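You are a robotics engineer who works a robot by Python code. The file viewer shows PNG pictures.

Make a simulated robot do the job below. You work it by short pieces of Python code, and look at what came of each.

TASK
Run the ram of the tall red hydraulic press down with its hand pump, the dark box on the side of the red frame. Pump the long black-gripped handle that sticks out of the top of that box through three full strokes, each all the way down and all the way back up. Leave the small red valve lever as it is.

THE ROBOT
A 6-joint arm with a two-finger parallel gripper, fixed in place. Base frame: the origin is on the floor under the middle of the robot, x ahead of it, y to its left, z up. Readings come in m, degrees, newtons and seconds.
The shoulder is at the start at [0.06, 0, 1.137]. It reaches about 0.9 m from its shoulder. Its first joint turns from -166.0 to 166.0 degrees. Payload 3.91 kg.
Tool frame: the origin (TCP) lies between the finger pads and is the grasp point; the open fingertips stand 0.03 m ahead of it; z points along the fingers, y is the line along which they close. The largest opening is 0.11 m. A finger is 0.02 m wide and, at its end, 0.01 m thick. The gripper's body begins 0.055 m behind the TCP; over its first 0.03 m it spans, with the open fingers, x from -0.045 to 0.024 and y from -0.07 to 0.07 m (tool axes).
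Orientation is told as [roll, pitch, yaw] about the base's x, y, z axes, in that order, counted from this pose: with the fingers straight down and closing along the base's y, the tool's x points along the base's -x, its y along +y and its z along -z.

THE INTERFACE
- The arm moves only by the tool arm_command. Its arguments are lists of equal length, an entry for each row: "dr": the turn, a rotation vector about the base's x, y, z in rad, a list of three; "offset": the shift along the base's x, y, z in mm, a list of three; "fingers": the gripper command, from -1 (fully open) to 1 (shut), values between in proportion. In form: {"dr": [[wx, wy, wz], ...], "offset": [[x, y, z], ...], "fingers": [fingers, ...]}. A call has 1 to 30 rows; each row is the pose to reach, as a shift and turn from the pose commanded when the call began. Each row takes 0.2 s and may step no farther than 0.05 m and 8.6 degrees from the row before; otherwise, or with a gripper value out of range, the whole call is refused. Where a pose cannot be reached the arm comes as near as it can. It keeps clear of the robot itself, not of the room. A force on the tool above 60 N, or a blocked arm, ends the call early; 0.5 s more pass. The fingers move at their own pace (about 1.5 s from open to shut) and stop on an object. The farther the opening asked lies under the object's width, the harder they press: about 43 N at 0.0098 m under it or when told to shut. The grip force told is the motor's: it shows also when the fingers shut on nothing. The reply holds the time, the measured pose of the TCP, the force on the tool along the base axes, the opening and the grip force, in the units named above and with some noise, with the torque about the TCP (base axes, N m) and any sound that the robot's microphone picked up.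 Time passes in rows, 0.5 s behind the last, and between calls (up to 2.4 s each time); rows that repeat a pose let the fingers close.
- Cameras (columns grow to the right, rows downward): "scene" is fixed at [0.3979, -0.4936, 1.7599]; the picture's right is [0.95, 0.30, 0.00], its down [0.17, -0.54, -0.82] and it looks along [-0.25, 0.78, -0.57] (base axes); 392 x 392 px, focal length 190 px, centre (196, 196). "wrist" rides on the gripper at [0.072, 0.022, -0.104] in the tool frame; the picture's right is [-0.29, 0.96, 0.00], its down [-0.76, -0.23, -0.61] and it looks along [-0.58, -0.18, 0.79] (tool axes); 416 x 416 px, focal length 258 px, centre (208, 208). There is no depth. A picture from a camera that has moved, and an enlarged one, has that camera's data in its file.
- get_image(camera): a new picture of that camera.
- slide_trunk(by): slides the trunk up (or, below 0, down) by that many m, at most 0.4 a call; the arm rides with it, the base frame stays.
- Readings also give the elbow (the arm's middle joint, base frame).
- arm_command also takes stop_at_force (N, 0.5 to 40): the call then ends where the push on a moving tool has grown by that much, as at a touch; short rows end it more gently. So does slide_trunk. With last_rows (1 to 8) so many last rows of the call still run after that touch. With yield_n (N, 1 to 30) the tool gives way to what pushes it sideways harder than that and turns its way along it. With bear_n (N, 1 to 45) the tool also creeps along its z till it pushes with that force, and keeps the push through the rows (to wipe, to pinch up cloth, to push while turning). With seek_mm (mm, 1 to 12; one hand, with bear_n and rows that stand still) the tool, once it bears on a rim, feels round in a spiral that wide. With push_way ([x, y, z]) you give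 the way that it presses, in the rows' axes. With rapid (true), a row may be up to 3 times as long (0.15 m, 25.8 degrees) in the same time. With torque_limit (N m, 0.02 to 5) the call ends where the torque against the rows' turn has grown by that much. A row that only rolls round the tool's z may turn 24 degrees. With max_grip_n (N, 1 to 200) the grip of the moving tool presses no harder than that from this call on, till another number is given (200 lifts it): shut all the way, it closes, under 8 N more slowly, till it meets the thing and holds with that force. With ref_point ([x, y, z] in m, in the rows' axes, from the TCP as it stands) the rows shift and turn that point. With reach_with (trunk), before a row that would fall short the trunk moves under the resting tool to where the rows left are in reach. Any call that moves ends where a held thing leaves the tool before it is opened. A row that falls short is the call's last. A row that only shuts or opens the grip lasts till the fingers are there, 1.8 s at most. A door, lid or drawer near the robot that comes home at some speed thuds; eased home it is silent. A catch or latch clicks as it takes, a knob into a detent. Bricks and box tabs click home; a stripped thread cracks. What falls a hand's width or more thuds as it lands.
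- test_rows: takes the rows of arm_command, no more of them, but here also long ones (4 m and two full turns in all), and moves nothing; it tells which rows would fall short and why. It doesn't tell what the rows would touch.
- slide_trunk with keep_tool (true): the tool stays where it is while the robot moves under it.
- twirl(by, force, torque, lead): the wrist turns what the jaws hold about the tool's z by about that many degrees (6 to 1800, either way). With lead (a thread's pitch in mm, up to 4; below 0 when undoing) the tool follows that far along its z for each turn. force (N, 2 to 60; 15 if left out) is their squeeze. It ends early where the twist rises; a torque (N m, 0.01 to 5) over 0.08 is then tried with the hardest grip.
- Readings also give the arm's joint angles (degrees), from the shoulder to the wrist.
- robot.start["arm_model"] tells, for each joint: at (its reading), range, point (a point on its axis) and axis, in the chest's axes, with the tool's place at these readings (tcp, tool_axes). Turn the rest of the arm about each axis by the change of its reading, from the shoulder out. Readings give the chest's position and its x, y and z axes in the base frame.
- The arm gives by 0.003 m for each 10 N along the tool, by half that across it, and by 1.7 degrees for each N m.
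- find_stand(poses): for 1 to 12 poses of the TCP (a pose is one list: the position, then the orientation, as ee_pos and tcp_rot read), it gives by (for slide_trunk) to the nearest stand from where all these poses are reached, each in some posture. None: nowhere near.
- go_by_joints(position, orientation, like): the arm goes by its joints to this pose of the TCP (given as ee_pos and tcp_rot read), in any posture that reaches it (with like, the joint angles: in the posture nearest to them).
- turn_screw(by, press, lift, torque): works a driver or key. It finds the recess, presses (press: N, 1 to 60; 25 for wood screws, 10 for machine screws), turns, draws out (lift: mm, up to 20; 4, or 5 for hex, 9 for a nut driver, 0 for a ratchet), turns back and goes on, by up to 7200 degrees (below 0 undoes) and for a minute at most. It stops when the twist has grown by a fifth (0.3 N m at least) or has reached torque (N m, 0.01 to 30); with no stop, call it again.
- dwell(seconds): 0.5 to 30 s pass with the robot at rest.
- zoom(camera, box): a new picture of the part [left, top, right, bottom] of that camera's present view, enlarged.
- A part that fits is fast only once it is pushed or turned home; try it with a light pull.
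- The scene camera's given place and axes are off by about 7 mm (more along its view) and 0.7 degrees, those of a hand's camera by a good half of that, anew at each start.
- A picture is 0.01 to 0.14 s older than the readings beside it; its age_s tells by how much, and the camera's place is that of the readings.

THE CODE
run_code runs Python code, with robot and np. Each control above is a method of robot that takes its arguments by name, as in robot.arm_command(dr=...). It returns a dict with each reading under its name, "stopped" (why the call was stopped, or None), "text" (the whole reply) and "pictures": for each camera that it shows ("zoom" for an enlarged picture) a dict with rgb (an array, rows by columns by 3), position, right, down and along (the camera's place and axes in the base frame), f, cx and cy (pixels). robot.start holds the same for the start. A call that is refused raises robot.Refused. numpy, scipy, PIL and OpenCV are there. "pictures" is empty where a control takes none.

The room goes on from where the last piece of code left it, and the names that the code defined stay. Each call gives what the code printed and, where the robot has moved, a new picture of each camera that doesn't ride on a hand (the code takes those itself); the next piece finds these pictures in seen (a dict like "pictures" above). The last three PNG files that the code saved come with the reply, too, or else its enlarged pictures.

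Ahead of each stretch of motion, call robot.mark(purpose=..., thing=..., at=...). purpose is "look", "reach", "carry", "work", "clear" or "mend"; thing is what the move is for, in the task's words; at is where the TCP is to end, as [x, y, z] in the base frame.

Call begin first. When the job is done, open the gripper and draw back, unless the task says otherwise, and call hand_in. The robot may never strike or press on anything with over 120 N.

Request:
begin()

```text
The code runs in /workdir/runs/start0.
time_s: 0.0
ee_pos: [0.2999, -0.1254, 1.4029]
tcp_rot: [0.0, 0.0, 0.0]
ft_force: [0.6, 0.2, 0.6]
wrist_torque: [0.01, 0.03, 0.01]
grip_width: 0.1099
finger_force: 0.0
joint angles: [27.8, -2.9, 0.0, 69.0, 0.0, 113.9, -27.8]
elbow: [0.0169, 0.0215, 1.4984]
trunk travel left (down, up): [-0.577, 0.013]
chest position: [0.0007, 0.0005, 1.1363]
chest axes: [[1.0, -0.0002, 0.0], [0.0002, 1.0, -0.0003], [0.0, 0.0003, 1.0]]
at 0 s; pictures: scene
```

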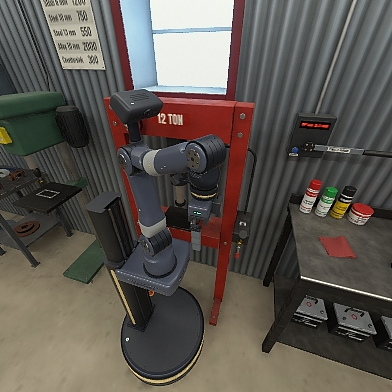

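```python
import json
from PIL import Image
print({k:v for k,v in robot.start.items() if k not in('pictures',)})
def save(p,name,scale=1):
    im=Image.fromarray(np.asarray(p['rgb']).astype(np.uint8))
    if scale!=1: im=im.resize((int(im.width*scale),int(im.height*scale)),Image.LANCZOS)
    im.save(name)
def cam(p): return {k:(np.round(v,4).tolist() if k!='rgb' else np.asarray(v).shape) for k,v in p.items() if not isinstance(v,str)}
z1=robot.zoom(camera='scene',box=[160,110,310,290])
print(z1['text'])
z1=z1['pictures']['zoom']; print(cam(z1)); save(z1,'z1.png',2)
w=robot.get_image(camera='wrist'); w0=w['pictures']['wrist']; print(cam(w0)); save(w0,'w0.png',2)
s0=robot.start['pictures']['scene']; save(s0,'s0.png',2.5)
```

```text
{'stopped': None, 'text': 'time_s: 0.0\nee_pos: [0.2999, -0.1254, 1.4029]\ntcp_rot: [0.0, 0.0, 0.0]\nft_force: [0.6, 0.2, 0.6]\nwrist_torque: [0.01, 0.03, 0.01]\ngrip_width: 0.1099\nfinger_force: 0.0\njoint angles: [27.8, -2.9, 0.0, 69.0, 0.0, 113.9, -27.8]\nelbow: [0.0169, 0.0215, 1.4984]\ntrunk travel left (down, up): [-0.577, 0.013]\nchest position: [0.0007, 0.0005, 1.1363]\nchest axes: [[1.0, -0.0002, 0.0], [0.0002, 1.0, -0.0003], [0.0, 0.0003, 1.0]]', 'time_s': 0.0, 'ee_pos': [0.2999, -0.1254, 1.4029], 'tcp_rot': [0.0, 0.0, 0.0], 'ft_force': [0.6, 0.2, 0.6], 'wrist_torque': [0.01, 0.03, 0.01], 'grip_width': 0.1099, 'finger_force': 0.0, 'joint angles': [27.8, -2.9, 0.0, 69.0, 0.0, 113.9, -27.8], 'elbow': [0.0169, 0.0215, 1.4984], 'trunk travel left (down, up)': [-0.577, 0.013], 'chest position': [0.0007, 0.0005, 1.1363], 'chest axes': [[1.0, -0.0002, 0.0], [0.0002, 1.0, -0.0003], [0.0, 0.0003, 1.0]], 'arm_model': {'at': [27.82, -2.89, 0.0, 68.96, 0.02, 113.88, -27.81], 'range': [[-164.0, 164.0], [-84.0, 118.0], [0.0, 0.0], [2.0, 152.0], [-164.0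, 164.0], [-115.0, 115.0], [-172.0, 172.0]], 'point': [[0.06, -0.0003, -0.1655], [0.06, -0.0003, 0.0002], [0.0551, 0.0022, 0.1092], [0.0173, 0.0221, 0.3622], [0.1149, -0.0294, 0.3784], [0.2997, -0.127, 0.471], [0.2997, -0.1269, 0.401]], 'axis': [[0.0, 0.0003, -1.0], [0.4667, 0.8844, 0.0003], [0.0, 0.0, 0.0], [0.4667, 0.8844, 0.0003], [0.8084, -0.4268, 0.4054], [0.4666, 0.8844, 0.0005], [0.0008, 0.0002, -1.0]], 'slides': [False, False, False, False, False, False, False], 'tcp': [0.2998, -0.1269, 0.266], 'tool_axes': [[-1.0, 0.0001, -0.0008], [0.0001, 1.0, 0.0002], [0.0008, 0.0002, -1.0]]}}
2.18 times; it has an f, cx and cy of its own
{'position': [0.3979, -0.4936, 1.7599], 'right': [0.9533, 0.302, 0.0], 'down': [0.1726, -0.5448, -0.8206], 'along': [-0.2478, 0.7823, -0.5715], 'f': 413.4, 'cx': 111.1, 'cy': 187.3, 'age_s': 0.065, 'rgb': (392, 392, 3)}
{'position': [0.2272, -0.1056, 1.5067], 'right': [0.2912, 0.9567, 0.0009], 'down': [0.7588, -0.2315, 0.6088], 'along': [0.5826, -0.1765, -0.7933], 'f': 257.6, 'cx': 208.0, 'cy': 208.0, 'age_s': 0.084, 'rgb': (416, 416, 3)}
at 0 s; pictures: z1.png, w0.png, s0.png
```

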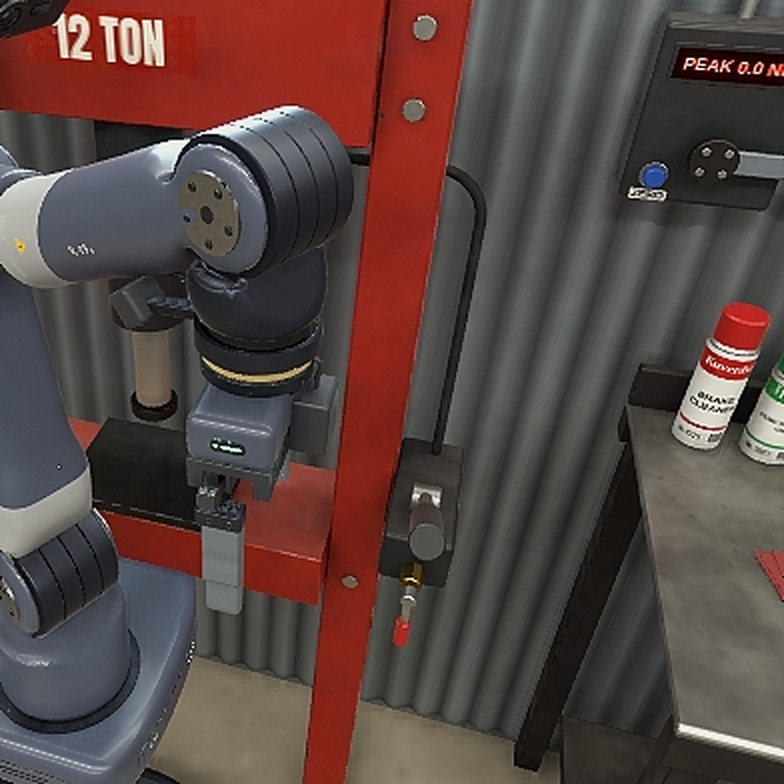

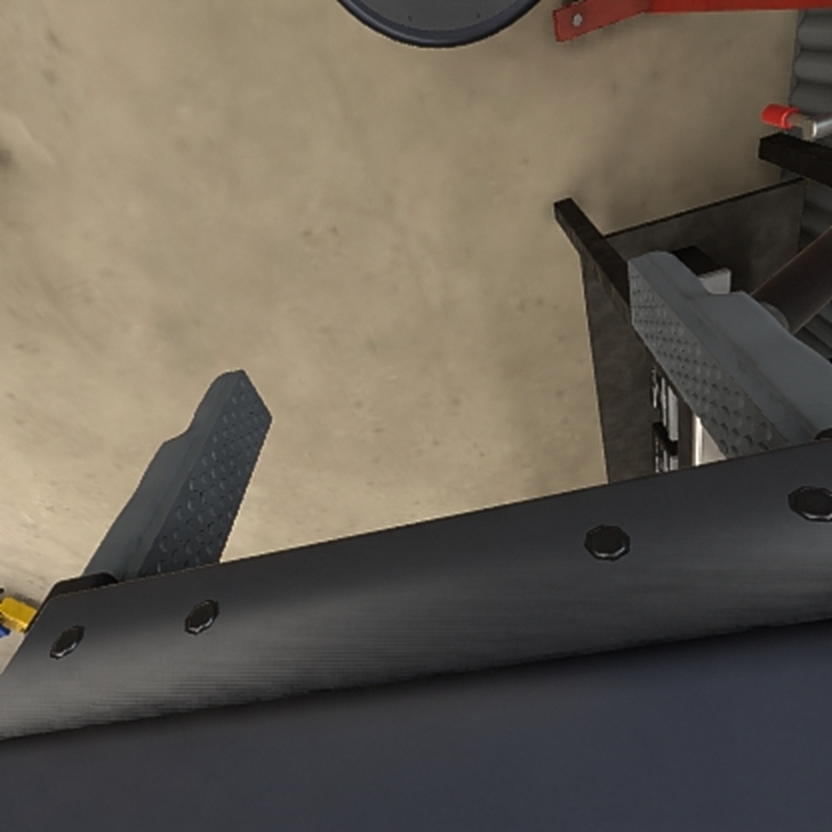

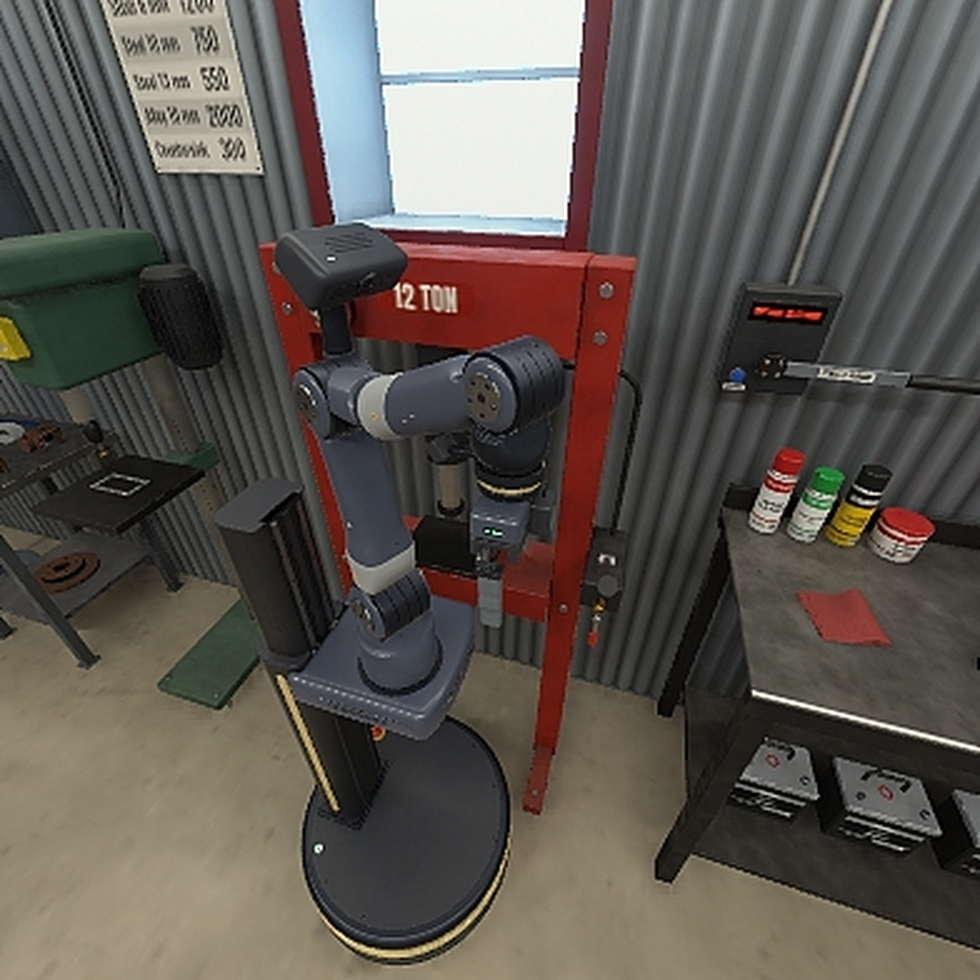

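```python
z2=robot.zoom(camera='scene',box=[215,200,275,260])['pictures']['zoom']; print(cam(z2)); save(z2,'z2.png',2.5)
z3=robot.zoom(camera='wrist',box=[296,30,416,200])['pictures']['zoom']; print(cam(z3)); save(z3,'z3.png',2.5)
z4=robot.zoom(camera='scene',box=[190,240,280,330])['pictures']['zoom']; print(cam(z4)); save(z4,'z4.png',2.5)
```

```text
{'position': [0.3979, -0.4936, 1.7599], 'right': [0.9533, 0.302, 0.0], 'down': [0.1726, -0.5448, -0.8206], 'along': [-0.2478, 0.7823, -0.5715], 'f': 1240.2, 'cx': -124.1, 'cy': -26.1, 'age_s': 0.065, 'rgb': (392, 392, 3)}
{'position': [0.2272, -0.1056, 1.5067], 'right': [0.2912, 0.9567, 0.0009], 'down': [0.7588, -0.2315, 0.6088], 'along': [0.5826, -0.1765, -0.7933], 'f': 630.3, 'cx': -93.0, 'cy': 435.6, 'age_s': 0.084, 'rgb': (416, 416, 3)}
{'position': [0.3979, -0.4936, 1.7599], 'right': [0.9533, 0.302, 0.0], 'down': [0.1726, -0.5448, -0.8206], 'along': [-0.2478, 0.7823, -0.5715], 'f': 826.8, 'cx': 26.1, 'cy': -191.6, 'age_s': 0.065, 'rgb': (392, 392, 3)}
at 0 s; pictures: z2.png, z3.png, z4.png
```

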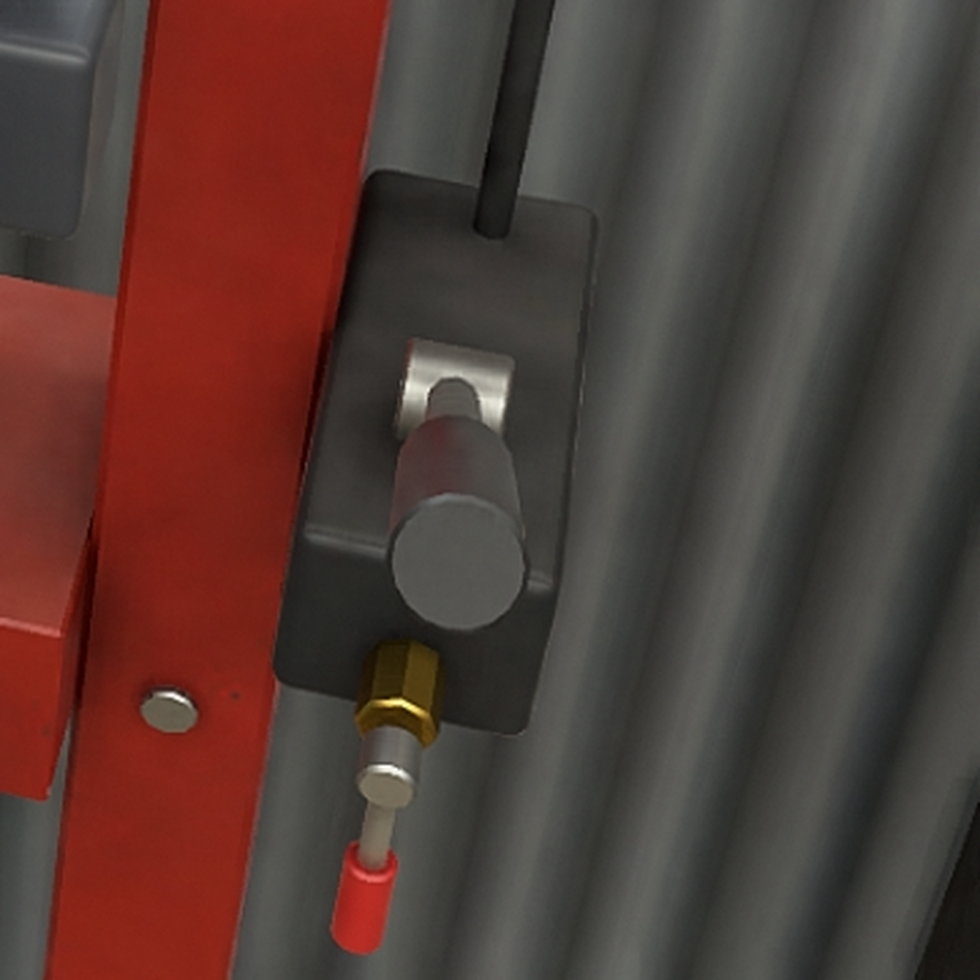

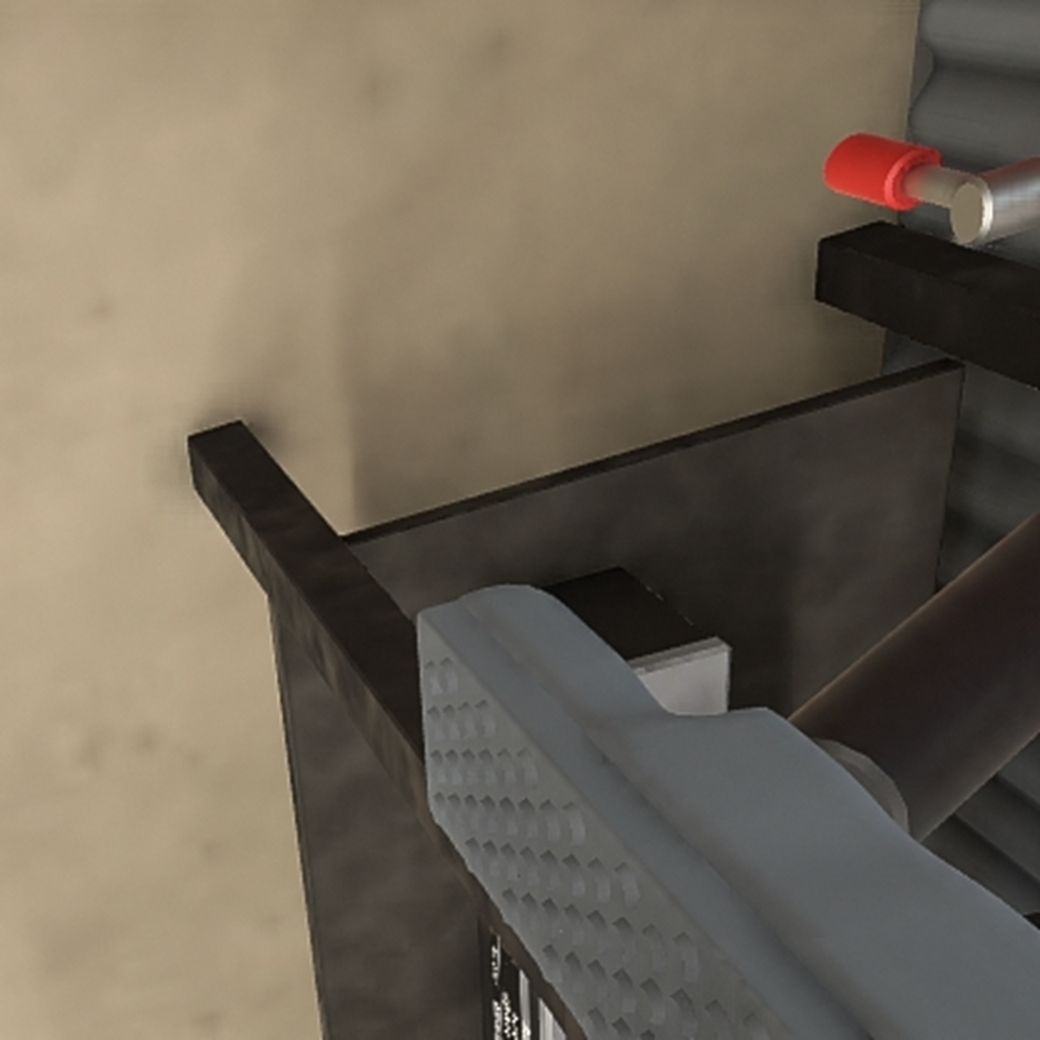

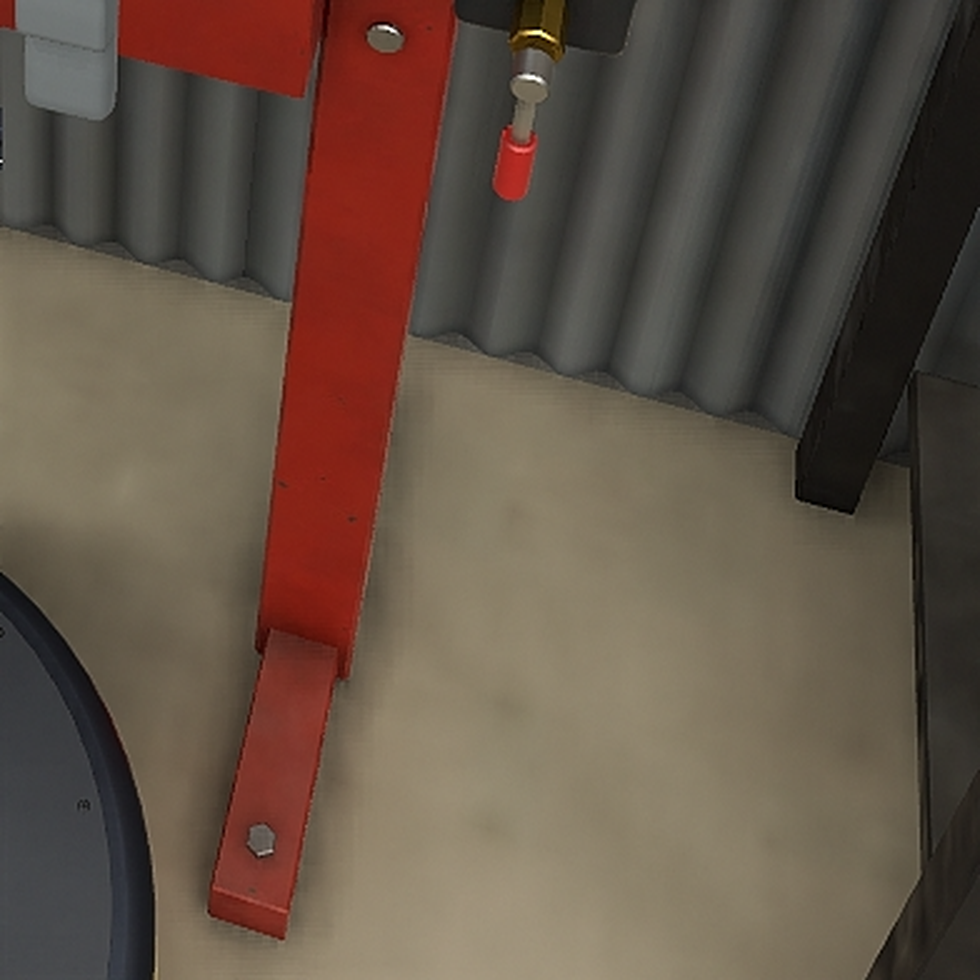

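```python
def ray(p,u,v,s=1):
    u=u/s;v=v/s
    d=np.array(p['along'])+np.array(p['right'])*(u-p['cx'])/p['f']+np.array(p['down'])*(v-p['cy'])/p['f']
    return np.array(p['position'],float),d/np.linalg.norm(d)
def tri(*rs):
    A=np.zeros((3,3));b=np.zeros(3)
    for o,d in rs:
        M=np.eye(3)-np.outer(d,d);A+=M;b+=M@o
    x=np.linalg.solve(A,b)
    return x,[float(np.linalg.norm((np.eye(3)-np.outer(d,d))@(x-o))) for o,d in rs]
def proj(p,X,s=1):
    d=np.array(X)-np.array(p['position']);z=d@np.array(p['along'])
    return np.array([p['cx']+p['f']*(d@np.array(p['right']))/z,p['cy']+p['f']*(d@np.array(p['down']))/z])*s
def onplane(r,ax,val):
    o,d=r;return o+d*(val-o[ax])/d[ax]
np.set_printoptions(precision=4,suppress=True)
print('valve hub',tri(ray(z2,387,787,2.5),ray(z3,968,211,2.5)))
print('red top',tri(ray(z2,372,860,2.5),ray(z3,915,178,2.5)))
print('handle end',tri(ray(z2,458,561,2.5),ray(z3,835,815,2.5)))
print('foot bolt',tri(ray(z4,260,838,2.5),ray(w0,577,20,2)))
for n,uv in dict(footL=(208,912),footR=(285,938),postR=(348,678),postL=(256,648),wall1=(10,228),wall2=(790,436)).items():
    print(n,onplane(ray(z4,*uv,2.5),2,0))
print('bench leg',onplane(ray(z4,797,497,2.5),2,0),onplane(ray(z3,818,298,2.5),2,0))
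print('pivot ray',ray(z2,457,395,2.5),'end ray',ray(z2,458,561,2.5))
```

```text
valve hub (array([0.4147, 0.2306, 0.9413]), [0.004316818977804126, 0.0043168189778041485])
red top (array([0.415 , 0.2415, 0.8914]), [0.004798364813177365, 0.004798364813177303])
handle end (array([0.4166, 0.0424, 1.2376]), [0.005215898296795064, 0.005215898296794984])
foot bolt (array([0.3274, 0.242 , 0.0327]), [0.006390179184326361, 0.006390179184326376])
footL [0.2948 0.1901 0.    ]
footR [0.3542 0.1907 0.    ]
postR [0.3624 0.3919 0.    ]
postL [0.2844 0.3927 0.    ]
wall1 [-0.0446  0.7205  0.    ]
wall2 [0.7045 0.7246 0.    ]
bench leg [0.7121 0.6662 0.    ] [0.7702 0.6866 0.    ]
pivot ray (array([ 0.3979, -0.4936,  1.7599]), array([ 0.0132,  0.7457, -0.6661])) end ray (array([ 0.3979, -0.4936,  1.7599]), array([ 0.0222,  0.7116, -0.7022]))
at 0 s; pictures: none, as the robot has not moved
```

```python
from scipy.spatial.transform import Rotation as Rot, Slerp
R0=np.diag([-1.,1,-1])
def Rx(d): return Rot.from_euler('x',d,degrees=True)
def Rz(d): return Rot.from_euler('z',d,degrees=True)
def rpy(r): return r.as_euler('xyz',degrees=True)
cmd_p=np.array([0.2999,-0.1254,1.4029]); cmd_r=Rot.identity()
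def rows(ps,rs,fs,p0=None,r0=None):
    p0=cmd_p if p0 is None else p0; r0=cmd_r if r0 is None else r0
    if np.isscalar(fs): fs=[fs]*len(ps)
    return dict(dr=[(r*r0.inv()).as_rotvec().tolist() for r in rs],offset=[((np.array(p)-p0)*1000).tolist() for p in ps],fingers=[float(f) for f in fs])
def wristcam(p,r):
    M=r.as_matrix()@R0
    return dict(position=p+M@np.array([0.072,0.022,-0.104]),right=M@np.array([-0.2912,0.9567,0]),down=M@np.array([-0.7588,-0.2315,-0.6088]),along=M@np.array([-0.5826,-0.1765,0.7933]),f=257.6,cx=208,cy=208)
piv=np.array([0.415,0.33,1.03]); end=np.array([0.416,0.042,1.238])
for p,y in [((0.335,-0.07,1.39),30),((0.345,-0.055,1.385),40),((0.36,-0.03,1.375),50)]:
    c=wristcam(np.array(p),Rz(y)); print(y,c['position'],proj(c,piv),proj(c,end))
h=(end-piv)/np.linalg.norm(end-piv); G=end-0.05*h
rg=Rx(-15)*Rz(90)
ps=[np.array([0.345,-0.055,1.385]),G+np.array([0,0.02,0.09]),G];rs=[Rz(40),rg,rg]
for a in (15,30,45,60):
    ps.append(piv+Rx(a).apply(G-piv)); rs.append(Rx(a)*rg)
print(np.array(ps))
print(robot.test_rows(**rows(ps,rs,-1))['text'])
```

```text
30 [ 0.2616 -0.0869  1.494 ] [393.1906 163.4521] [282.7824 196.883 ]
40 [ 0.2757 -0.0844  1.489 ] [363.4889 184.6321] [259.3196 198.6825]
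50 [ 0.2969 -0.071   1.479 ] [335.2333 197.9955] [234.4235 191.4406]
[[ 0.345  -0.055   1.385 ]
 [ 0.4159  0.1025  1.2987]
 [ 0.4159  0.0825  1.2087]
 [ 0.4159  0.0447  1.1386]
 [ 0.4159  0.0263  1.061 ]
 [ 0.4159  0.0286  0.9814]
 [ 0.4159  0.0515  0.9051]]
every row is in reach
at 0 s; pictures: scene
```

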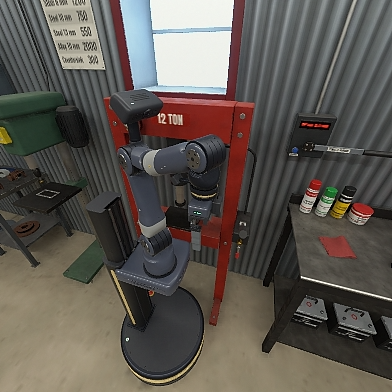

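```python
sl=Slerp([0,1],Rot.concatenate([Rot.identity(),rg]))
pre=G+np.array([0,0.0,0.10])
for t in (0.3,0.4,0.5,0.6,0.7,0.8):
  for tr in (t,min(1,t+0.2),min(1,t+0.35)):
    p=cmd_p+(pre-cmd_p)*t; c=wristcam(p,sl(tr)); print(t,round(tr,2),p,c['position'],proj(c,piv).round(),proj(c,end).round())
```

```text
0.3 0.3 [ 0.3347 -0.063   1.3746] [ 0.2653 -0.0681  1.4826] [421. 175.] [294. 212.]
0.3 0.5 [ 0.3347 -0.063   1.3746] [ 0.274  -0.084   1.4858] [372. 233.] [264. 235.]
0.3 0.65 [ 0.3347 -0.063   1.3746] [ 0.2835 -0.0937  1.4883] [332. 265.] [239. 247.]
0.4 0.4 [ 0.3463 -0.0422  1.3652] [ 0.2806 -0.0556  1.4747] [395. 201.] [269. 216.]
0.4 0.6 [ 0.3463 -0.0422  1.3652] [ 0.2917 -0.07    1.4781] [345. 250.] [241. 233.]
0.4 0.75 [ 0.3463 -0.0422  1.3652] [ 0.3027 -0.078   1.4806] [306. 276.] [218. 240.]
0.5 0.5 [ 0.3579 -0.0214  1.3558] [ 0.2972 -0.0425  1.467 ] [369. 222.] [245. 214.]
0.5 0.7 [ 0.3579 -0.0214  1.3558] [ 0.3104 -0.0548  1.4703] [320. 262.] [220. 225.]
0.5 0.85 [ 0.3579 -0.0214  1.3558] [ 0.3226 -0.061   1.4727] [280. 284.] [201. 228.]
0.6 0.6 [ 0.3695 -0.0006  1.3464] [ 0.3149 -0.0284  1.4592] [345. 238.] [224. 206.]
0.6 0.8 [ 0.3695 -0.0006  1.3464] [ 0.3299 -0.0385  1.4625] [295. 271.] [204. 211.]
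0.6 0.95 [ 0.3695 -0.0006  1.3464] [ 0.343  -0.0426  1.4648] [256. 288.] [188. 211.]
0.7 0.7 [0.3811 0.0202 1.337 ] [ 0.3336 -0.0132  1.4515] [321. 250.] [207. 192.]
0.7 0.9 [0.3811 0.0202 1.337 ] [ 0.3501 -0.0208  1.4547] [272. 277.] [193. 193.]
0.7 1 [0.3811 0.0202 1.337 ] [ 0.3591 -0.0225  1.4561] [246. 286.] [186. 192.]
0.8 0.8 [0.3927 0.0409 1.3276] [0.3531 0.0031 1.4437] [298. 258.] [196. 171.]
0.8 1 [0.3927 0.0409 1.3276] [ 0.3707 -0.0017  1.4467] [250. 280.] [190. 169.]
0.8 1 [0.3927 0.0409 1.3276] [ 0.3707 -0.0017  1.4467] [250. 280.] [190. 169.]
at 0 s; pictures: none, as the robot has not moved
```

```python
def ease(n,k=0.5):
    t=np.arange(1,n+1)/n
    return (1-k)*t+k*(0.5-0.5*np.cos(np.pi*t))
def run(ps,rs,fs,**kw):
    global cmd_p,cmd_r
    r=robot.arm_command(**rows(ps,rs,fs),**kw)
    print(r['text'])
    if r['stopped'] is None and 'yield_n' not in kw:
        cmd_p=np.array(ps[-1]);cmd_r=rs[-1]
    else:
        cmd_p=np.array(r['ee_pos']);cmd_r=Rot.from_euler('xyz',r['tcp_rot'],degrees=True)
    return r
P1=np.array([0.352,-0.035,1.372])
c=wristcam(P1,Rz(58)); print(c['position'],proj(c,piv),proj(c,end))
robot.mark(purpose='reach',thing='black-gripped pump handle',at=G.tolist())
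e=ease(9,0.4)
r=run([cmd_p+(P1-cmd_p)*t for t in e],[Rz(58*t) for t in e],-1)
w1=robot.get_image(camera='wrist')['pictures']['wrist']; print(cam(w1)); save(w1,'w1.png',2.5)
```

```text
[ 0.2952 -0.0844  1.476 ] [312.753  215.1728] [221.9124 202.0888]
time_s: 2.3
ee_pos: [0.354, -0.0367, 1.3699]
tcp_rot: [-0.2, -0.1, 58.1]
ft_force: [0.8, 0.0, -0.6]
wrist_torque: [0.01, 0.01, 0.01]
grip_width: 0.1099
finger_force: 0.0
joint angles: [7.2, -0.7, 0.0, 72.9, 0.0, 107.7, -65.3]
elbow: [0.0267, 0.0049, 1.5021]
joints allow a turn about the tool's z of: [230.0, -100.0]
trunk travel left (down, up): [-0.577, 0.013]
chest position: [0.0007, 0.0006, 1.1363]
chest axes: [[1.0, 0.0, 0.0], [0.0, 1.0, -0.0004], [0.0, 0.0004, 1.0]]
{'position': [0.2956, -0.0861, 1.4737], 'right': [-0.6591, 0.7521, -0.0028], 'down': [0.596, 0.5246, 0.6079], 'along': [0.4586, 0.399, -0.794], 'f': 257.6, 'cx': 208.0, 'cy': 208.0, 'age_s': 0.077, 'rgb': (416, 416, 3)}
at 2 s; pictures: scene, w1.png
```

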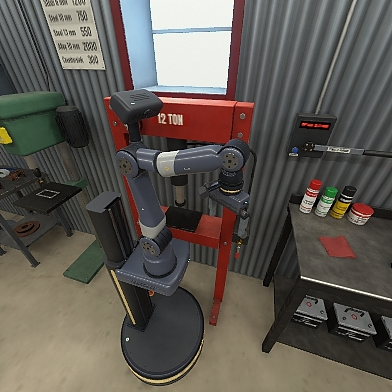

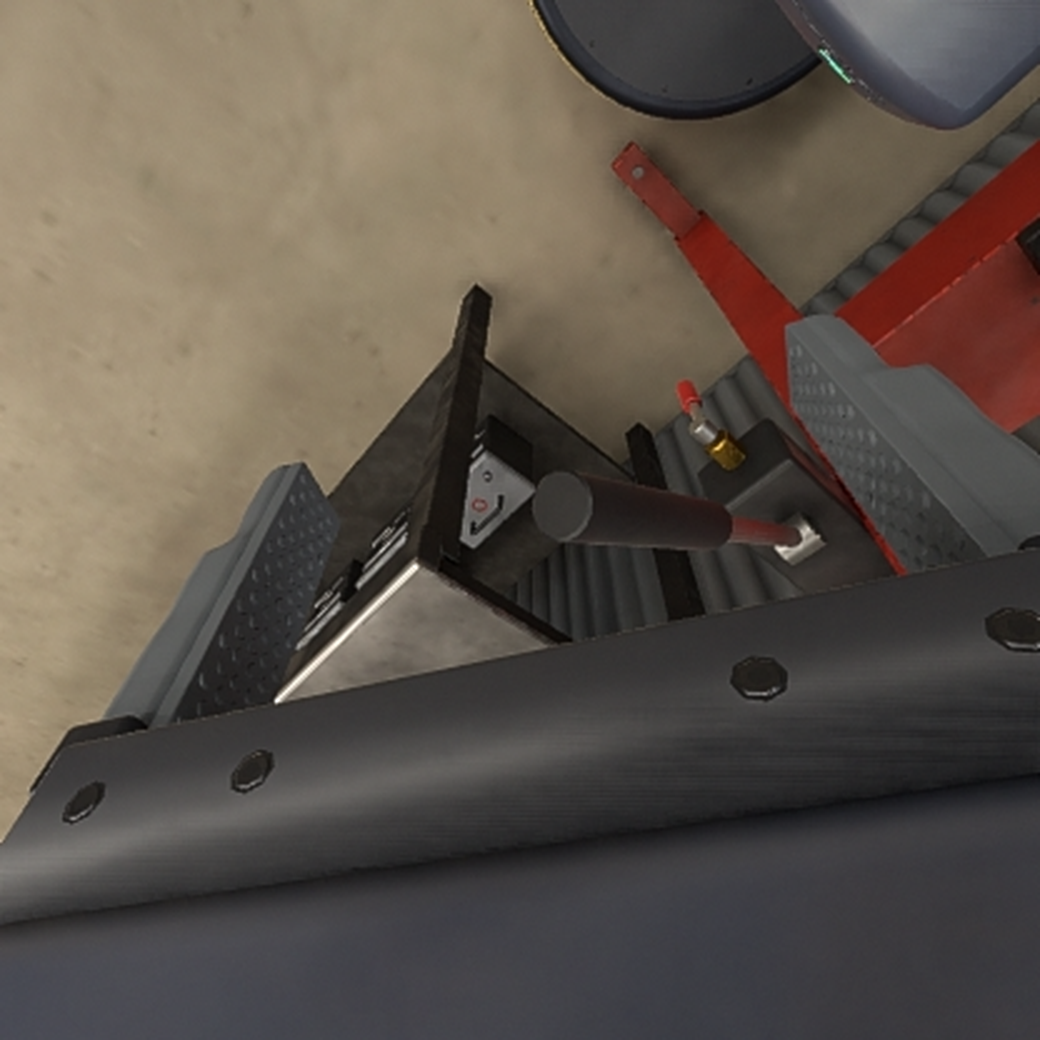

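```python
z5=robot.zoom(camera='wrist',box=[205,140,345,280])['pictures']['zoom']; print(cam(z5)); save(z5,'z5.png',2.5)
z6=robot.zoom(camera='wrist',box=[262,145,342,235])['pictures']['zoom']; print(cam(z6)); save(z6,'z6.png',2.5)
ram0=robot.zoom(camera='scene',box=[150,165,220,235])['pictures']['zoom']; print(cam(ram0)); save(ram0,'ram0.png',2.5)
```

```text
{'position': [0.2956, -0.0861, 1.4737], 'right': [-0.6591, 0.7521, -0.0028], 'down': [0.596, 0.5246, 0.6079], 'along': [0.4586, 0.399, -0.794], 'f': 765.3, 'cx': 8.9, 'cy': 202.1, 'age_s': 0.077, 'rgb': (416, 416, 3)}
{'position': [0.2956, -0.0861, 1.4737], 'right': [-0.6591, 0.7521, -0.0028], 'down': [0.596, 0.5246, 0.6079], 'along': [0.4586, 0.399, -0.794], 'f': 1190.5, 'cx': -226.5, 'cy': 291.2, 'age_s': 0.077, 'rgb': (416, 416, 3)}
{'position': [0.3979, -0.4936, 1.7599], 'right': [0.9533, 0.302, 0.0], 'down': [0.1726, -0.5448, -0.8206], 'along': [-0.2478, 0.7823, -0.5715], 'f': 1063.0, 'cx': 257.6, 'cy': 173.6, 'age_s': 0.091, 'rgb': (392, 392, 3)}
at 2 s; pictures: z5.png, z6.png, ram0.png
```

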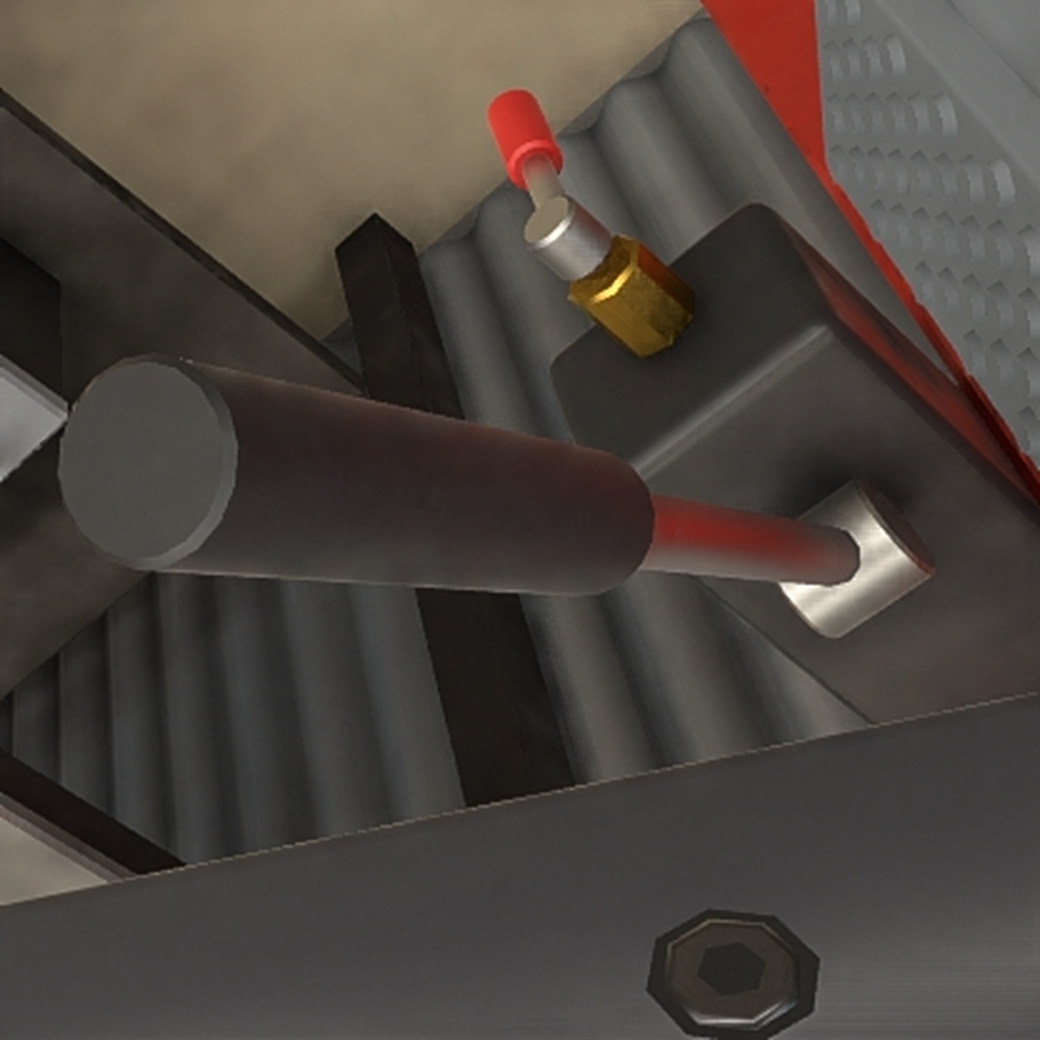

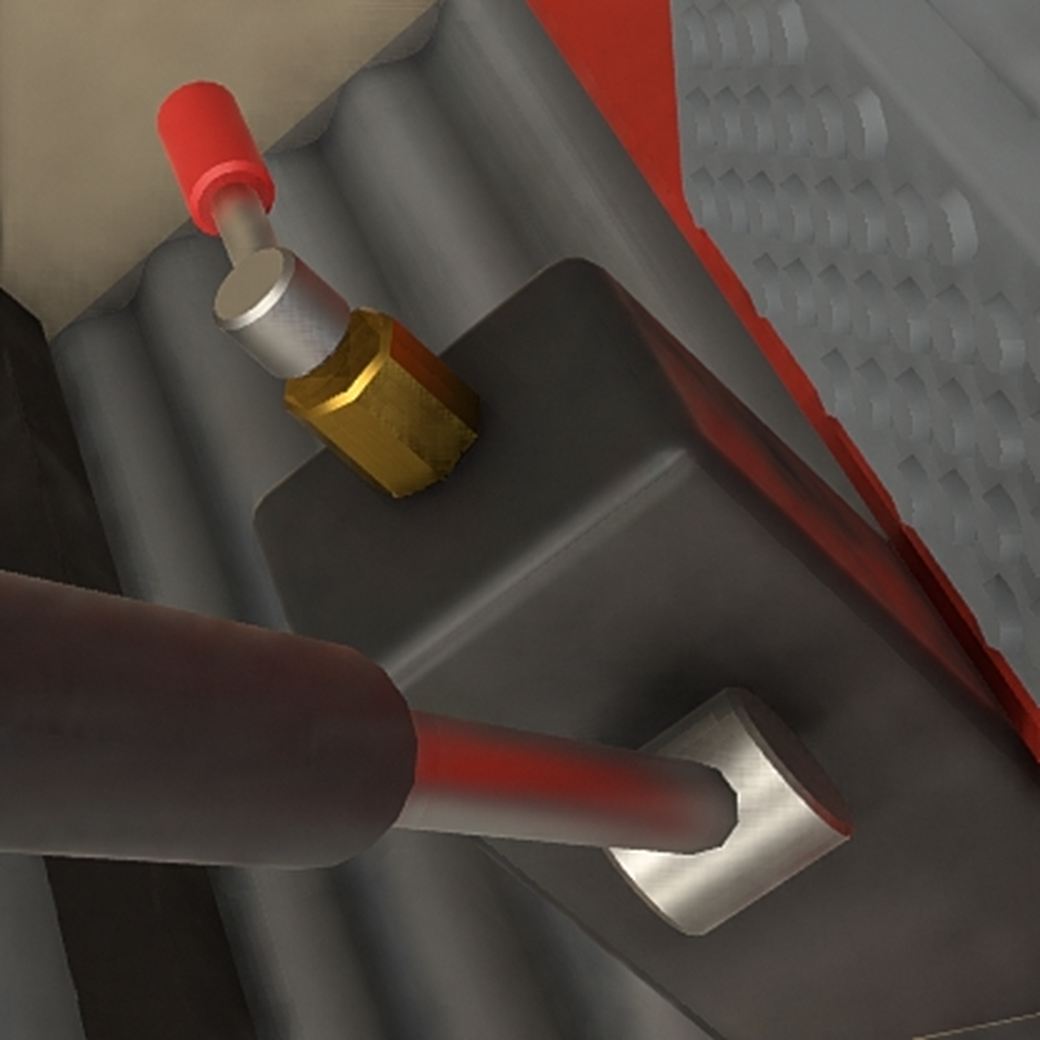

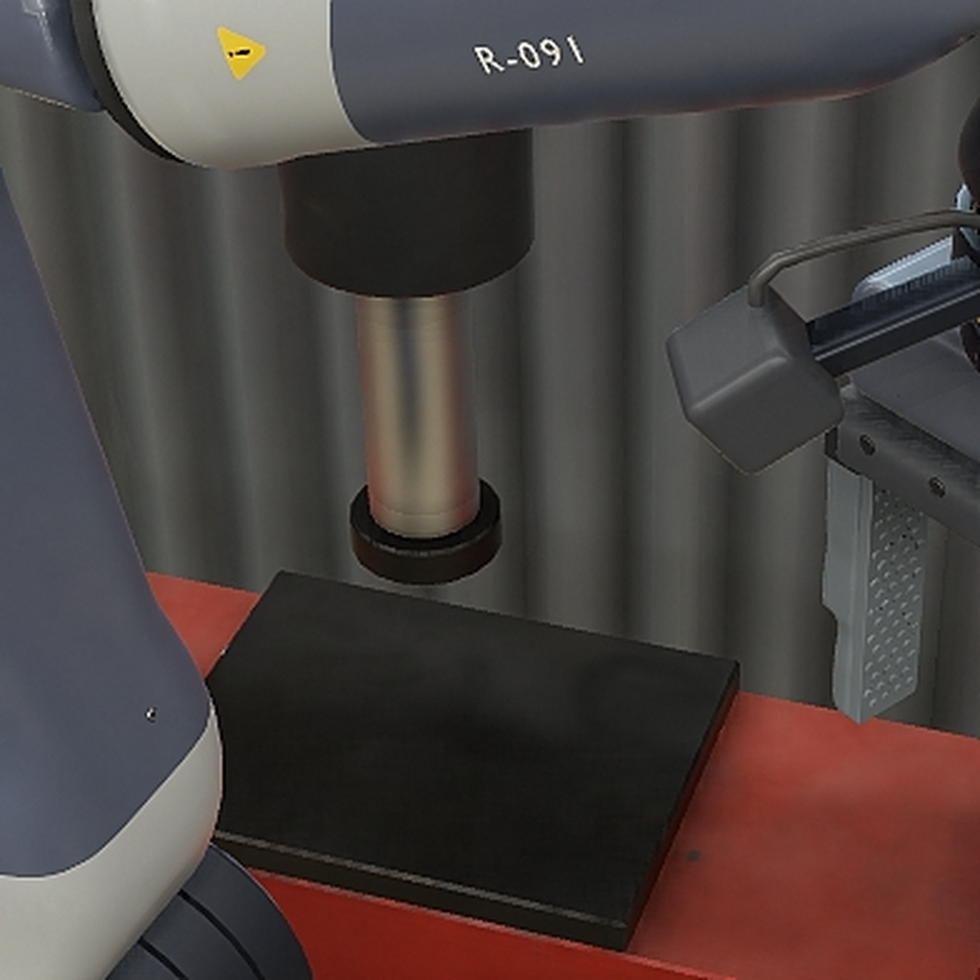

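```python
from scipy.optimize import least_squares
Mw={'w0':Rot.identity().as_matrix()@R0,'w1':Rot.from_euler('xyz',[-0.2,-0.1,58.1],degrees=True).as_matrix()@R0}
obs=[('hub',z2,'s',(387,787),2.5,2),('hub',z3,'w0',(968,211),2.5,3),('hub',z6,'w1',(249,285),2.5,3),
('red',z2,'s',(372,860),2.5,3),('red',z3,'w0',(917,178),2.5,4),('red',z6,'w1',(233,200),2.5,4),
('end',z2,'s',(458,562),2.5,2),('end',z3,'w0',(835,815),2.5,20),('end',z5,'w1',(143,459),2.5,3),
('piv',z2,'s',(456,397),2.5,3),('piv',z6,'w1',(729,812),2.5,4),
('bolt',z4,'s',(260,838),2.5,2),('bolt',w0,'w0',(577,20),2,1.5),('bolt',w1,'w1',(639,172),2.5,1.5),
('footR',z4,'s',(285,938),2.5,3),('footR',w0,'w0',(557,42),2,2.5),('footR',w1,'w1',(611,166),2.5,2.5),
('leg',z4,'s',(797,497),2.5,3),('leg',z3,'w0',(883,222),2.5,5),('leg',z5,'w1',(375,213),2.5,4),
('ctop',z2,'s',(305,537),2.5,5),('ctop',z6,'w1',(688,452),2.5,8)]
names=sorted({o[0] for o in obs})
def adj(p,kind,x):
    q=dict(p)
    if kind=='s': dp=x[0:3];dr=Rot.from_rotvec(x[3:6])
    else:
        M=Mw[kind] if isinstance(kind,str) else kind; dp=M@x[6:9];dr=Rot.from_rotvec(M@x[9:12])
    q['position']=np.array(p['position'])+dp
    for k in('right','down','along'): q[k]=dr.apply(np.array(p[k]))
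    return q
X0=[tri(*[ray(o[1],*o[3],o[4]) for o in obs if o[0]==n])[0] for n in names]
print(dict(zip(names,X0)))
def res(x,same=True):
    P=dict(zip(names,x[12:].reshape(-1,3)));out=[]
    for n,p,k,uv,s,sg in obs:
        q=adj(p,k,x); sg2=np.hypot(sg,(0.0015*p['f']*s if k!='s' else 0))
        out+=list((proj(q,P[n],s)-uv)/sg2)
    out+=list(x[0:3]/0.005)+list(x[3:6]/np.radians(0.5))+list(x[6:9]/0.003)+list(x[9:12]/np.radians(0.3))
    out+=[P['footR'][2]/0.003,P['leg'][2]/0.003]
    if same: out+=[(P['hub'][0]-P['piv'][0])/0.001,(P['end'][0]-P['piv'][0])/0.003]
    return np.array(out)
for same in (False,True):
    f=least_squares(res,np.r_[np.zeros(12),np.ravel(X0)],args=(same,),x_scale=0.01)
    C=np.linalg.inv(f.jac.T@f.jac);sd=np.sqrt(np.diag(C))
    P=dict(zip(names,f.x[12:].reshape(-1,3)))
    print('cost',f.cost,f.x[:12])
    for n,s in zip(names,sd[12:].reshape(-1,3)): print(n,P[n],s)
    d=P['end']-P['piv'];print('len',np.linalg.norm(d),'ang',np.degrees(np.arctan2(d[2],-d[1])))
xc=f.x
print('dia',134/2.5/z2['f']*((P['end']-z2['position'])@z2['along']), 212/2.5/z5['f']*((P['end']-z5['position'])@z5['along']))
```

```text
{'bolt': array([0.323 , 0.2403, 0.0366]), 'ctop': array([0.3711, 0.3196, 0.9543]), 'end': array([0.4159, 0.0423, 1.2367]), 'footR': array([ 0.3547,  0.2023, -0.0197]), 'hub': array([0.4133, 0.232 , 0.9394]), 'leg': array([ 0.7274,  0.7243, -0.057 ]), 'piv': array([0.4141, 0.3822, 0.9792]), 'red': array([0.4134, 0.2431, 0.8893])}
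cost 35.52740841288234 [-0.0019 -0.0031  0.0029  0.0045 -0.0104  0.0101  0.002  -0.0001  0.0016
  0.0119 -0.0042  0.0018]
bolt [0.3326 0.2155 0.0998] [0.0028 0.0054 0.0167]
ctop [0.3703 0.2808 0.9985] [0.0028 0.0108 0.013 ]
end [0.4125 0.0351 1.2427] [0.0027 0.0029 0.0054]
footR [0.3639 0.1947 0.0011] [0.0034 0.0038 0.003 ]
hub [0.4111 0.2142 0.9611] [0.0026 0.0045 0.0078]
leg [ 0.7202  0.6864 -0.0005] [0.0044 0.0051 0.003 ]
piv [0.4098 0.3385 1.0229] [0.0033 0.0108 0.0113]
red [0.4116 0.2248 0.9126] [0.0026 0.0046 0.0083]
len 0.3746331240817002 ang 35.91945275105571
cost 35.96050578551126 [-0.0026 -0.003   0.0025  0.0044 -0.0098  0.0076  0.0021 -0.0001  0.0014
  0.012  -0.0043  0.003 ]
bolt [0.3329 0.2151 0.1008] [0.0028 0.0054 0.0166]
ctop [0.3711 0.2822 0.9968] [0.0027 0.0107 0.0128]
end [0.4129 0.0351 1.2423] [0.0026 0.0028 0.0053]
footR [0.3641 0.1947 0.0011] [0.0034 0.0038 0.003 ]
hub [0.4117 0.2145 0.9604] [0.0025 0.0044 0.0077]
leg [ 0.7214  0.6856 -0.0006] [0.0042 0.005  0.003 ]
piv [0.4114 0.3424 1.019 ] [0.0028 0.0097 0.0102]
red [0.4122 0.2252 0.9117] [0.0025 0.0046 0.0082]
len 0.37983811487065666 ang 36.01336767979514
dia 0.030499239121472326 0.03167641906029679
at 2 s; pictures: none, as the robot has not moved
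```

```python
rr=res(xc)
for i,o in enumerate(obs): print(o[0],o[2],rr[2*i:2*i+2].round(1))
obs_all=list(obs)
obs=[o for o in obs_all if not(o[0] in('footR','leg') and o[2]!='s')]
for same in (False,True):
    f=least_squares(res,xc*np.r_[np.zeros(12),np.ones(len(xc)-12)],args=(same,),x_scale=0.01)
    C=np.linalg.pinv(f.jac.T@f.jac);sd=np.sqrt(np.diag(C))
    P=dict(zip(names,f.x[12:].reshape(-1,3)))
    print('cost',f.cost,f.x[:12])
    for n,s in zip(names,sd[12:].reshape(-1,3)): print(n,P[n],s)
    d=P['end']-P['piv'];print('len',np.linalg.norm(d),'ang',np.degrees(np.arctan2(d[2],-d[1])))
xc=f.x
```

```text
hub s [-0.5  0.2]
hub w0 [1.  0.3]
hub w1 [-0.6 -0.3]
red s [-0.1 -0. ]
red w0 [ 0.4 -0.2]
red w1 [-0.6 -0.2]
end s [-0.1 -0. ]
end w0 [-1.3 -0.3]
end w1 [0.1 0.2]
piv s [0.5 0.1]
piv w1 [ 0.  -0.1]
bolt s [-0.2  0. ]
bolt w0 [ 1.2 -0.3]
bolt w1 [-1.3 -0.3]
footR s [0.  1.1]
footR w0 [ 1.7 -1.4]
footR w1 [0.4 0.7]
leg s [ 0.6 -1.4]
leg w0 [-5.4  0.3]
leg w1 [3.4 1.9]
ctop s [ 0.4 -0.3]
ctop w1 [ 0.  -0.5]
cost 2.719785499948812 [ 0.0003  0.0017  0.0012  0.0023 -0.0002  0.0019 -0.0006 -0.0027  0.0004
  0.007   0.0019  0.0014]
bolt [0.3244 0.2149 0.1034] [0.0033 0.0079 0.0341]
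ctop [0.3708 0.2817 0.9972] [0.0035 0.0145 0.0193]
end [0.4137 0.0347 1.2437] [0.0033 0.0031 0.0068]
footR [0.3534 0.1974 0.    ] [0.005  0.0088 0.003 ]
hub [0.4109 0.2152 0.9601] [0.0036 0.0071 0.0138]
leg [0.7111 0.6752 0.    ] [0.0061 0.0121 0.003 ]
piv [0.4111 0.3426 1.0181] [0.0046 0.0166 0.0191]
red [0.411  0.2256 0.9116] [0.0036 0.0074 0.0149]
len 0.3816725064246148 ang 36.23451926054583
cost 3.037886732193895 [-0.0006  0.0018  0.0016  0.0017 -0.0008  0.001  -0.0005 -0.0027  0.0006
  0.0071  0.0017  0.0017]
bolt [0.325  0.2159 0.0989] [0.0032 0.0077 0.0328]
ctop [0.3711 0.2826 0.9959] [0.0031 0.0134 0.0177]
end [0.4136 0.0345 1.2437] [0.0031 0.0031 0.0065]
footR [0.3542 0.1964 0.    ] [0.0049 0.0083 0.003 ]
hub [0.4113 0.2157 0.9589] [0.0032 0.0066 0.0127]
leg [0.7123 0.6738 0.    ] [0.0055 0.0108 0.003 ]
piv [0.4116 0.3436 1.0167] [0.0035 0.0136 0.0158]
red [0.4113 0.2261 0.9104] [0.0032 0.0068 0.0137]
len 0.3835596921236839 ang 36.29162625701457
at 2 s; pictures: none, as the robot has not moved
```

```python
piv=np.array([0.4125,0.343,1.018]); end=np.array([0.413,0.035,1.243])
h=(end-piv)/np.linalg.norm(end-piv); G=end-0.05*h
rg=Rx(-10)*Rz(90)
def bez(cp,t):
    cp=[np.array(c,float) for c in cp]
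    while len(cp)>1: cp=[a+(b-a)*t for a,b in zip(cp[:-1],cp[1:])]
    return cp[0]
e=ease(13,0.7)
cp=[cmd_p,[0.40,0.04,1.35],G+[0,0.005,0.10],G]
sl=Slerp([0,1],Rot.concatenate([cmd_r,rg]))
ps=[bez(cp,t) for t in e]; rs=[sl(min(1,t/0.7)) for t in e]
fs=[-1+0.65*np.clip((t-0.4)/0.55,0,1) for t in e]
for p,q,f_ in zip(ps,rs,fs): print(p,rpy(q).round(1),round(f_,2))
robot.mark(purpose='reach',thing='black-gripped pump handle',at=G.tolist())
r=run(ps,rs,fs)
w2=robot.get_image(camera='wrist')['pictures']['wrist']; print(cam(w2)); save(w2,'w2.png',2.5)
z7=robot.zoom(camera='scene',box=[200,180,290,270])['pictures']['zoom']; save(z7,'z7.png',2.5)
```

```text
[ 0.3567 -0.0276  1.3698] [-0.1  0.5 59.5] -1.0
[ 0.3637 -0.0164  1.366 ] [-0.3  1.2 61.9] -1.0
[ 0.3721 -0.0022  1.3604] [-0.5  2.2 65.2] -1.0
[0.3811 0.0135 1.3526] [-0.6  3.5 69.1] -1.0
[0.3898 0.0293 1.3425] [-0.7  4.9 73.5] -1.0
[0.3973 0.0438 1.3295] [-0.7  6.4 78.3] -0.95
[0.4032 0.0559 1.3138] [-0.5  7.9 83.3] -0.82
[0.4075 0.0651 1.2956] [-0.2  9.4 88.1] -0.69
[0.4103 0.0711 1.276 ] [ 0. 10. 90.] -0.58
[0.4119 0.0744 1.2562] [ 0. 10. 90.] -0.48
[0.4126 0.0757 1.238 ] [ 0. 10. 90.] -0.39
[0.4129 0.0757 1.2233] [ 0. 10. 90.] -0.35
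[0.4129 0.0754 1.2135] [ 0. 10. 90.] -0.35
time_s: 6.2
ee_pos: [0.413, 0.0733, 1.2134]
tcp_rot: [0.1, 10.1, 90.1]
ft_force: [0.6, -0.1, 0.6]
wrist_torque: [-0.02, 0.01, 0.0]
grip_width: 0.0736
finger_force: 0.1
joint angles: [-17.1, 11.4, 0.0, 88.0, -9.6, 83.8, -71.7]
elbow: [0.1015, 0.0135, 1.4997]
joints allow a turn about the tool's z of: [240.0, -100.0]
trunk travel left (down, up): [-0.577, 0.013]
chest position: [0.0011, 0.0009, 1.1363]
chest axes: [[1.0, 0.0, -0.0003], [0.0, 1.0, -0.0006], [0.0003, 0.0006, 1.0]]
{'position': [0.3914, 0.0192, 1.3276], 'right': [-0.9577, 0.2837, -0.0488], 'down': [0.2298, 0.8555, 0.464], 'along': [0.1735, 0.4331, -0.8845], 'f': 257.6, 'cx': 208.0, 'cy': 208.0, 'age_s': 0.064, 'rgb': (416, 416, 3)}
at 6 s; pictures: scene, w2.png, z7.png
```

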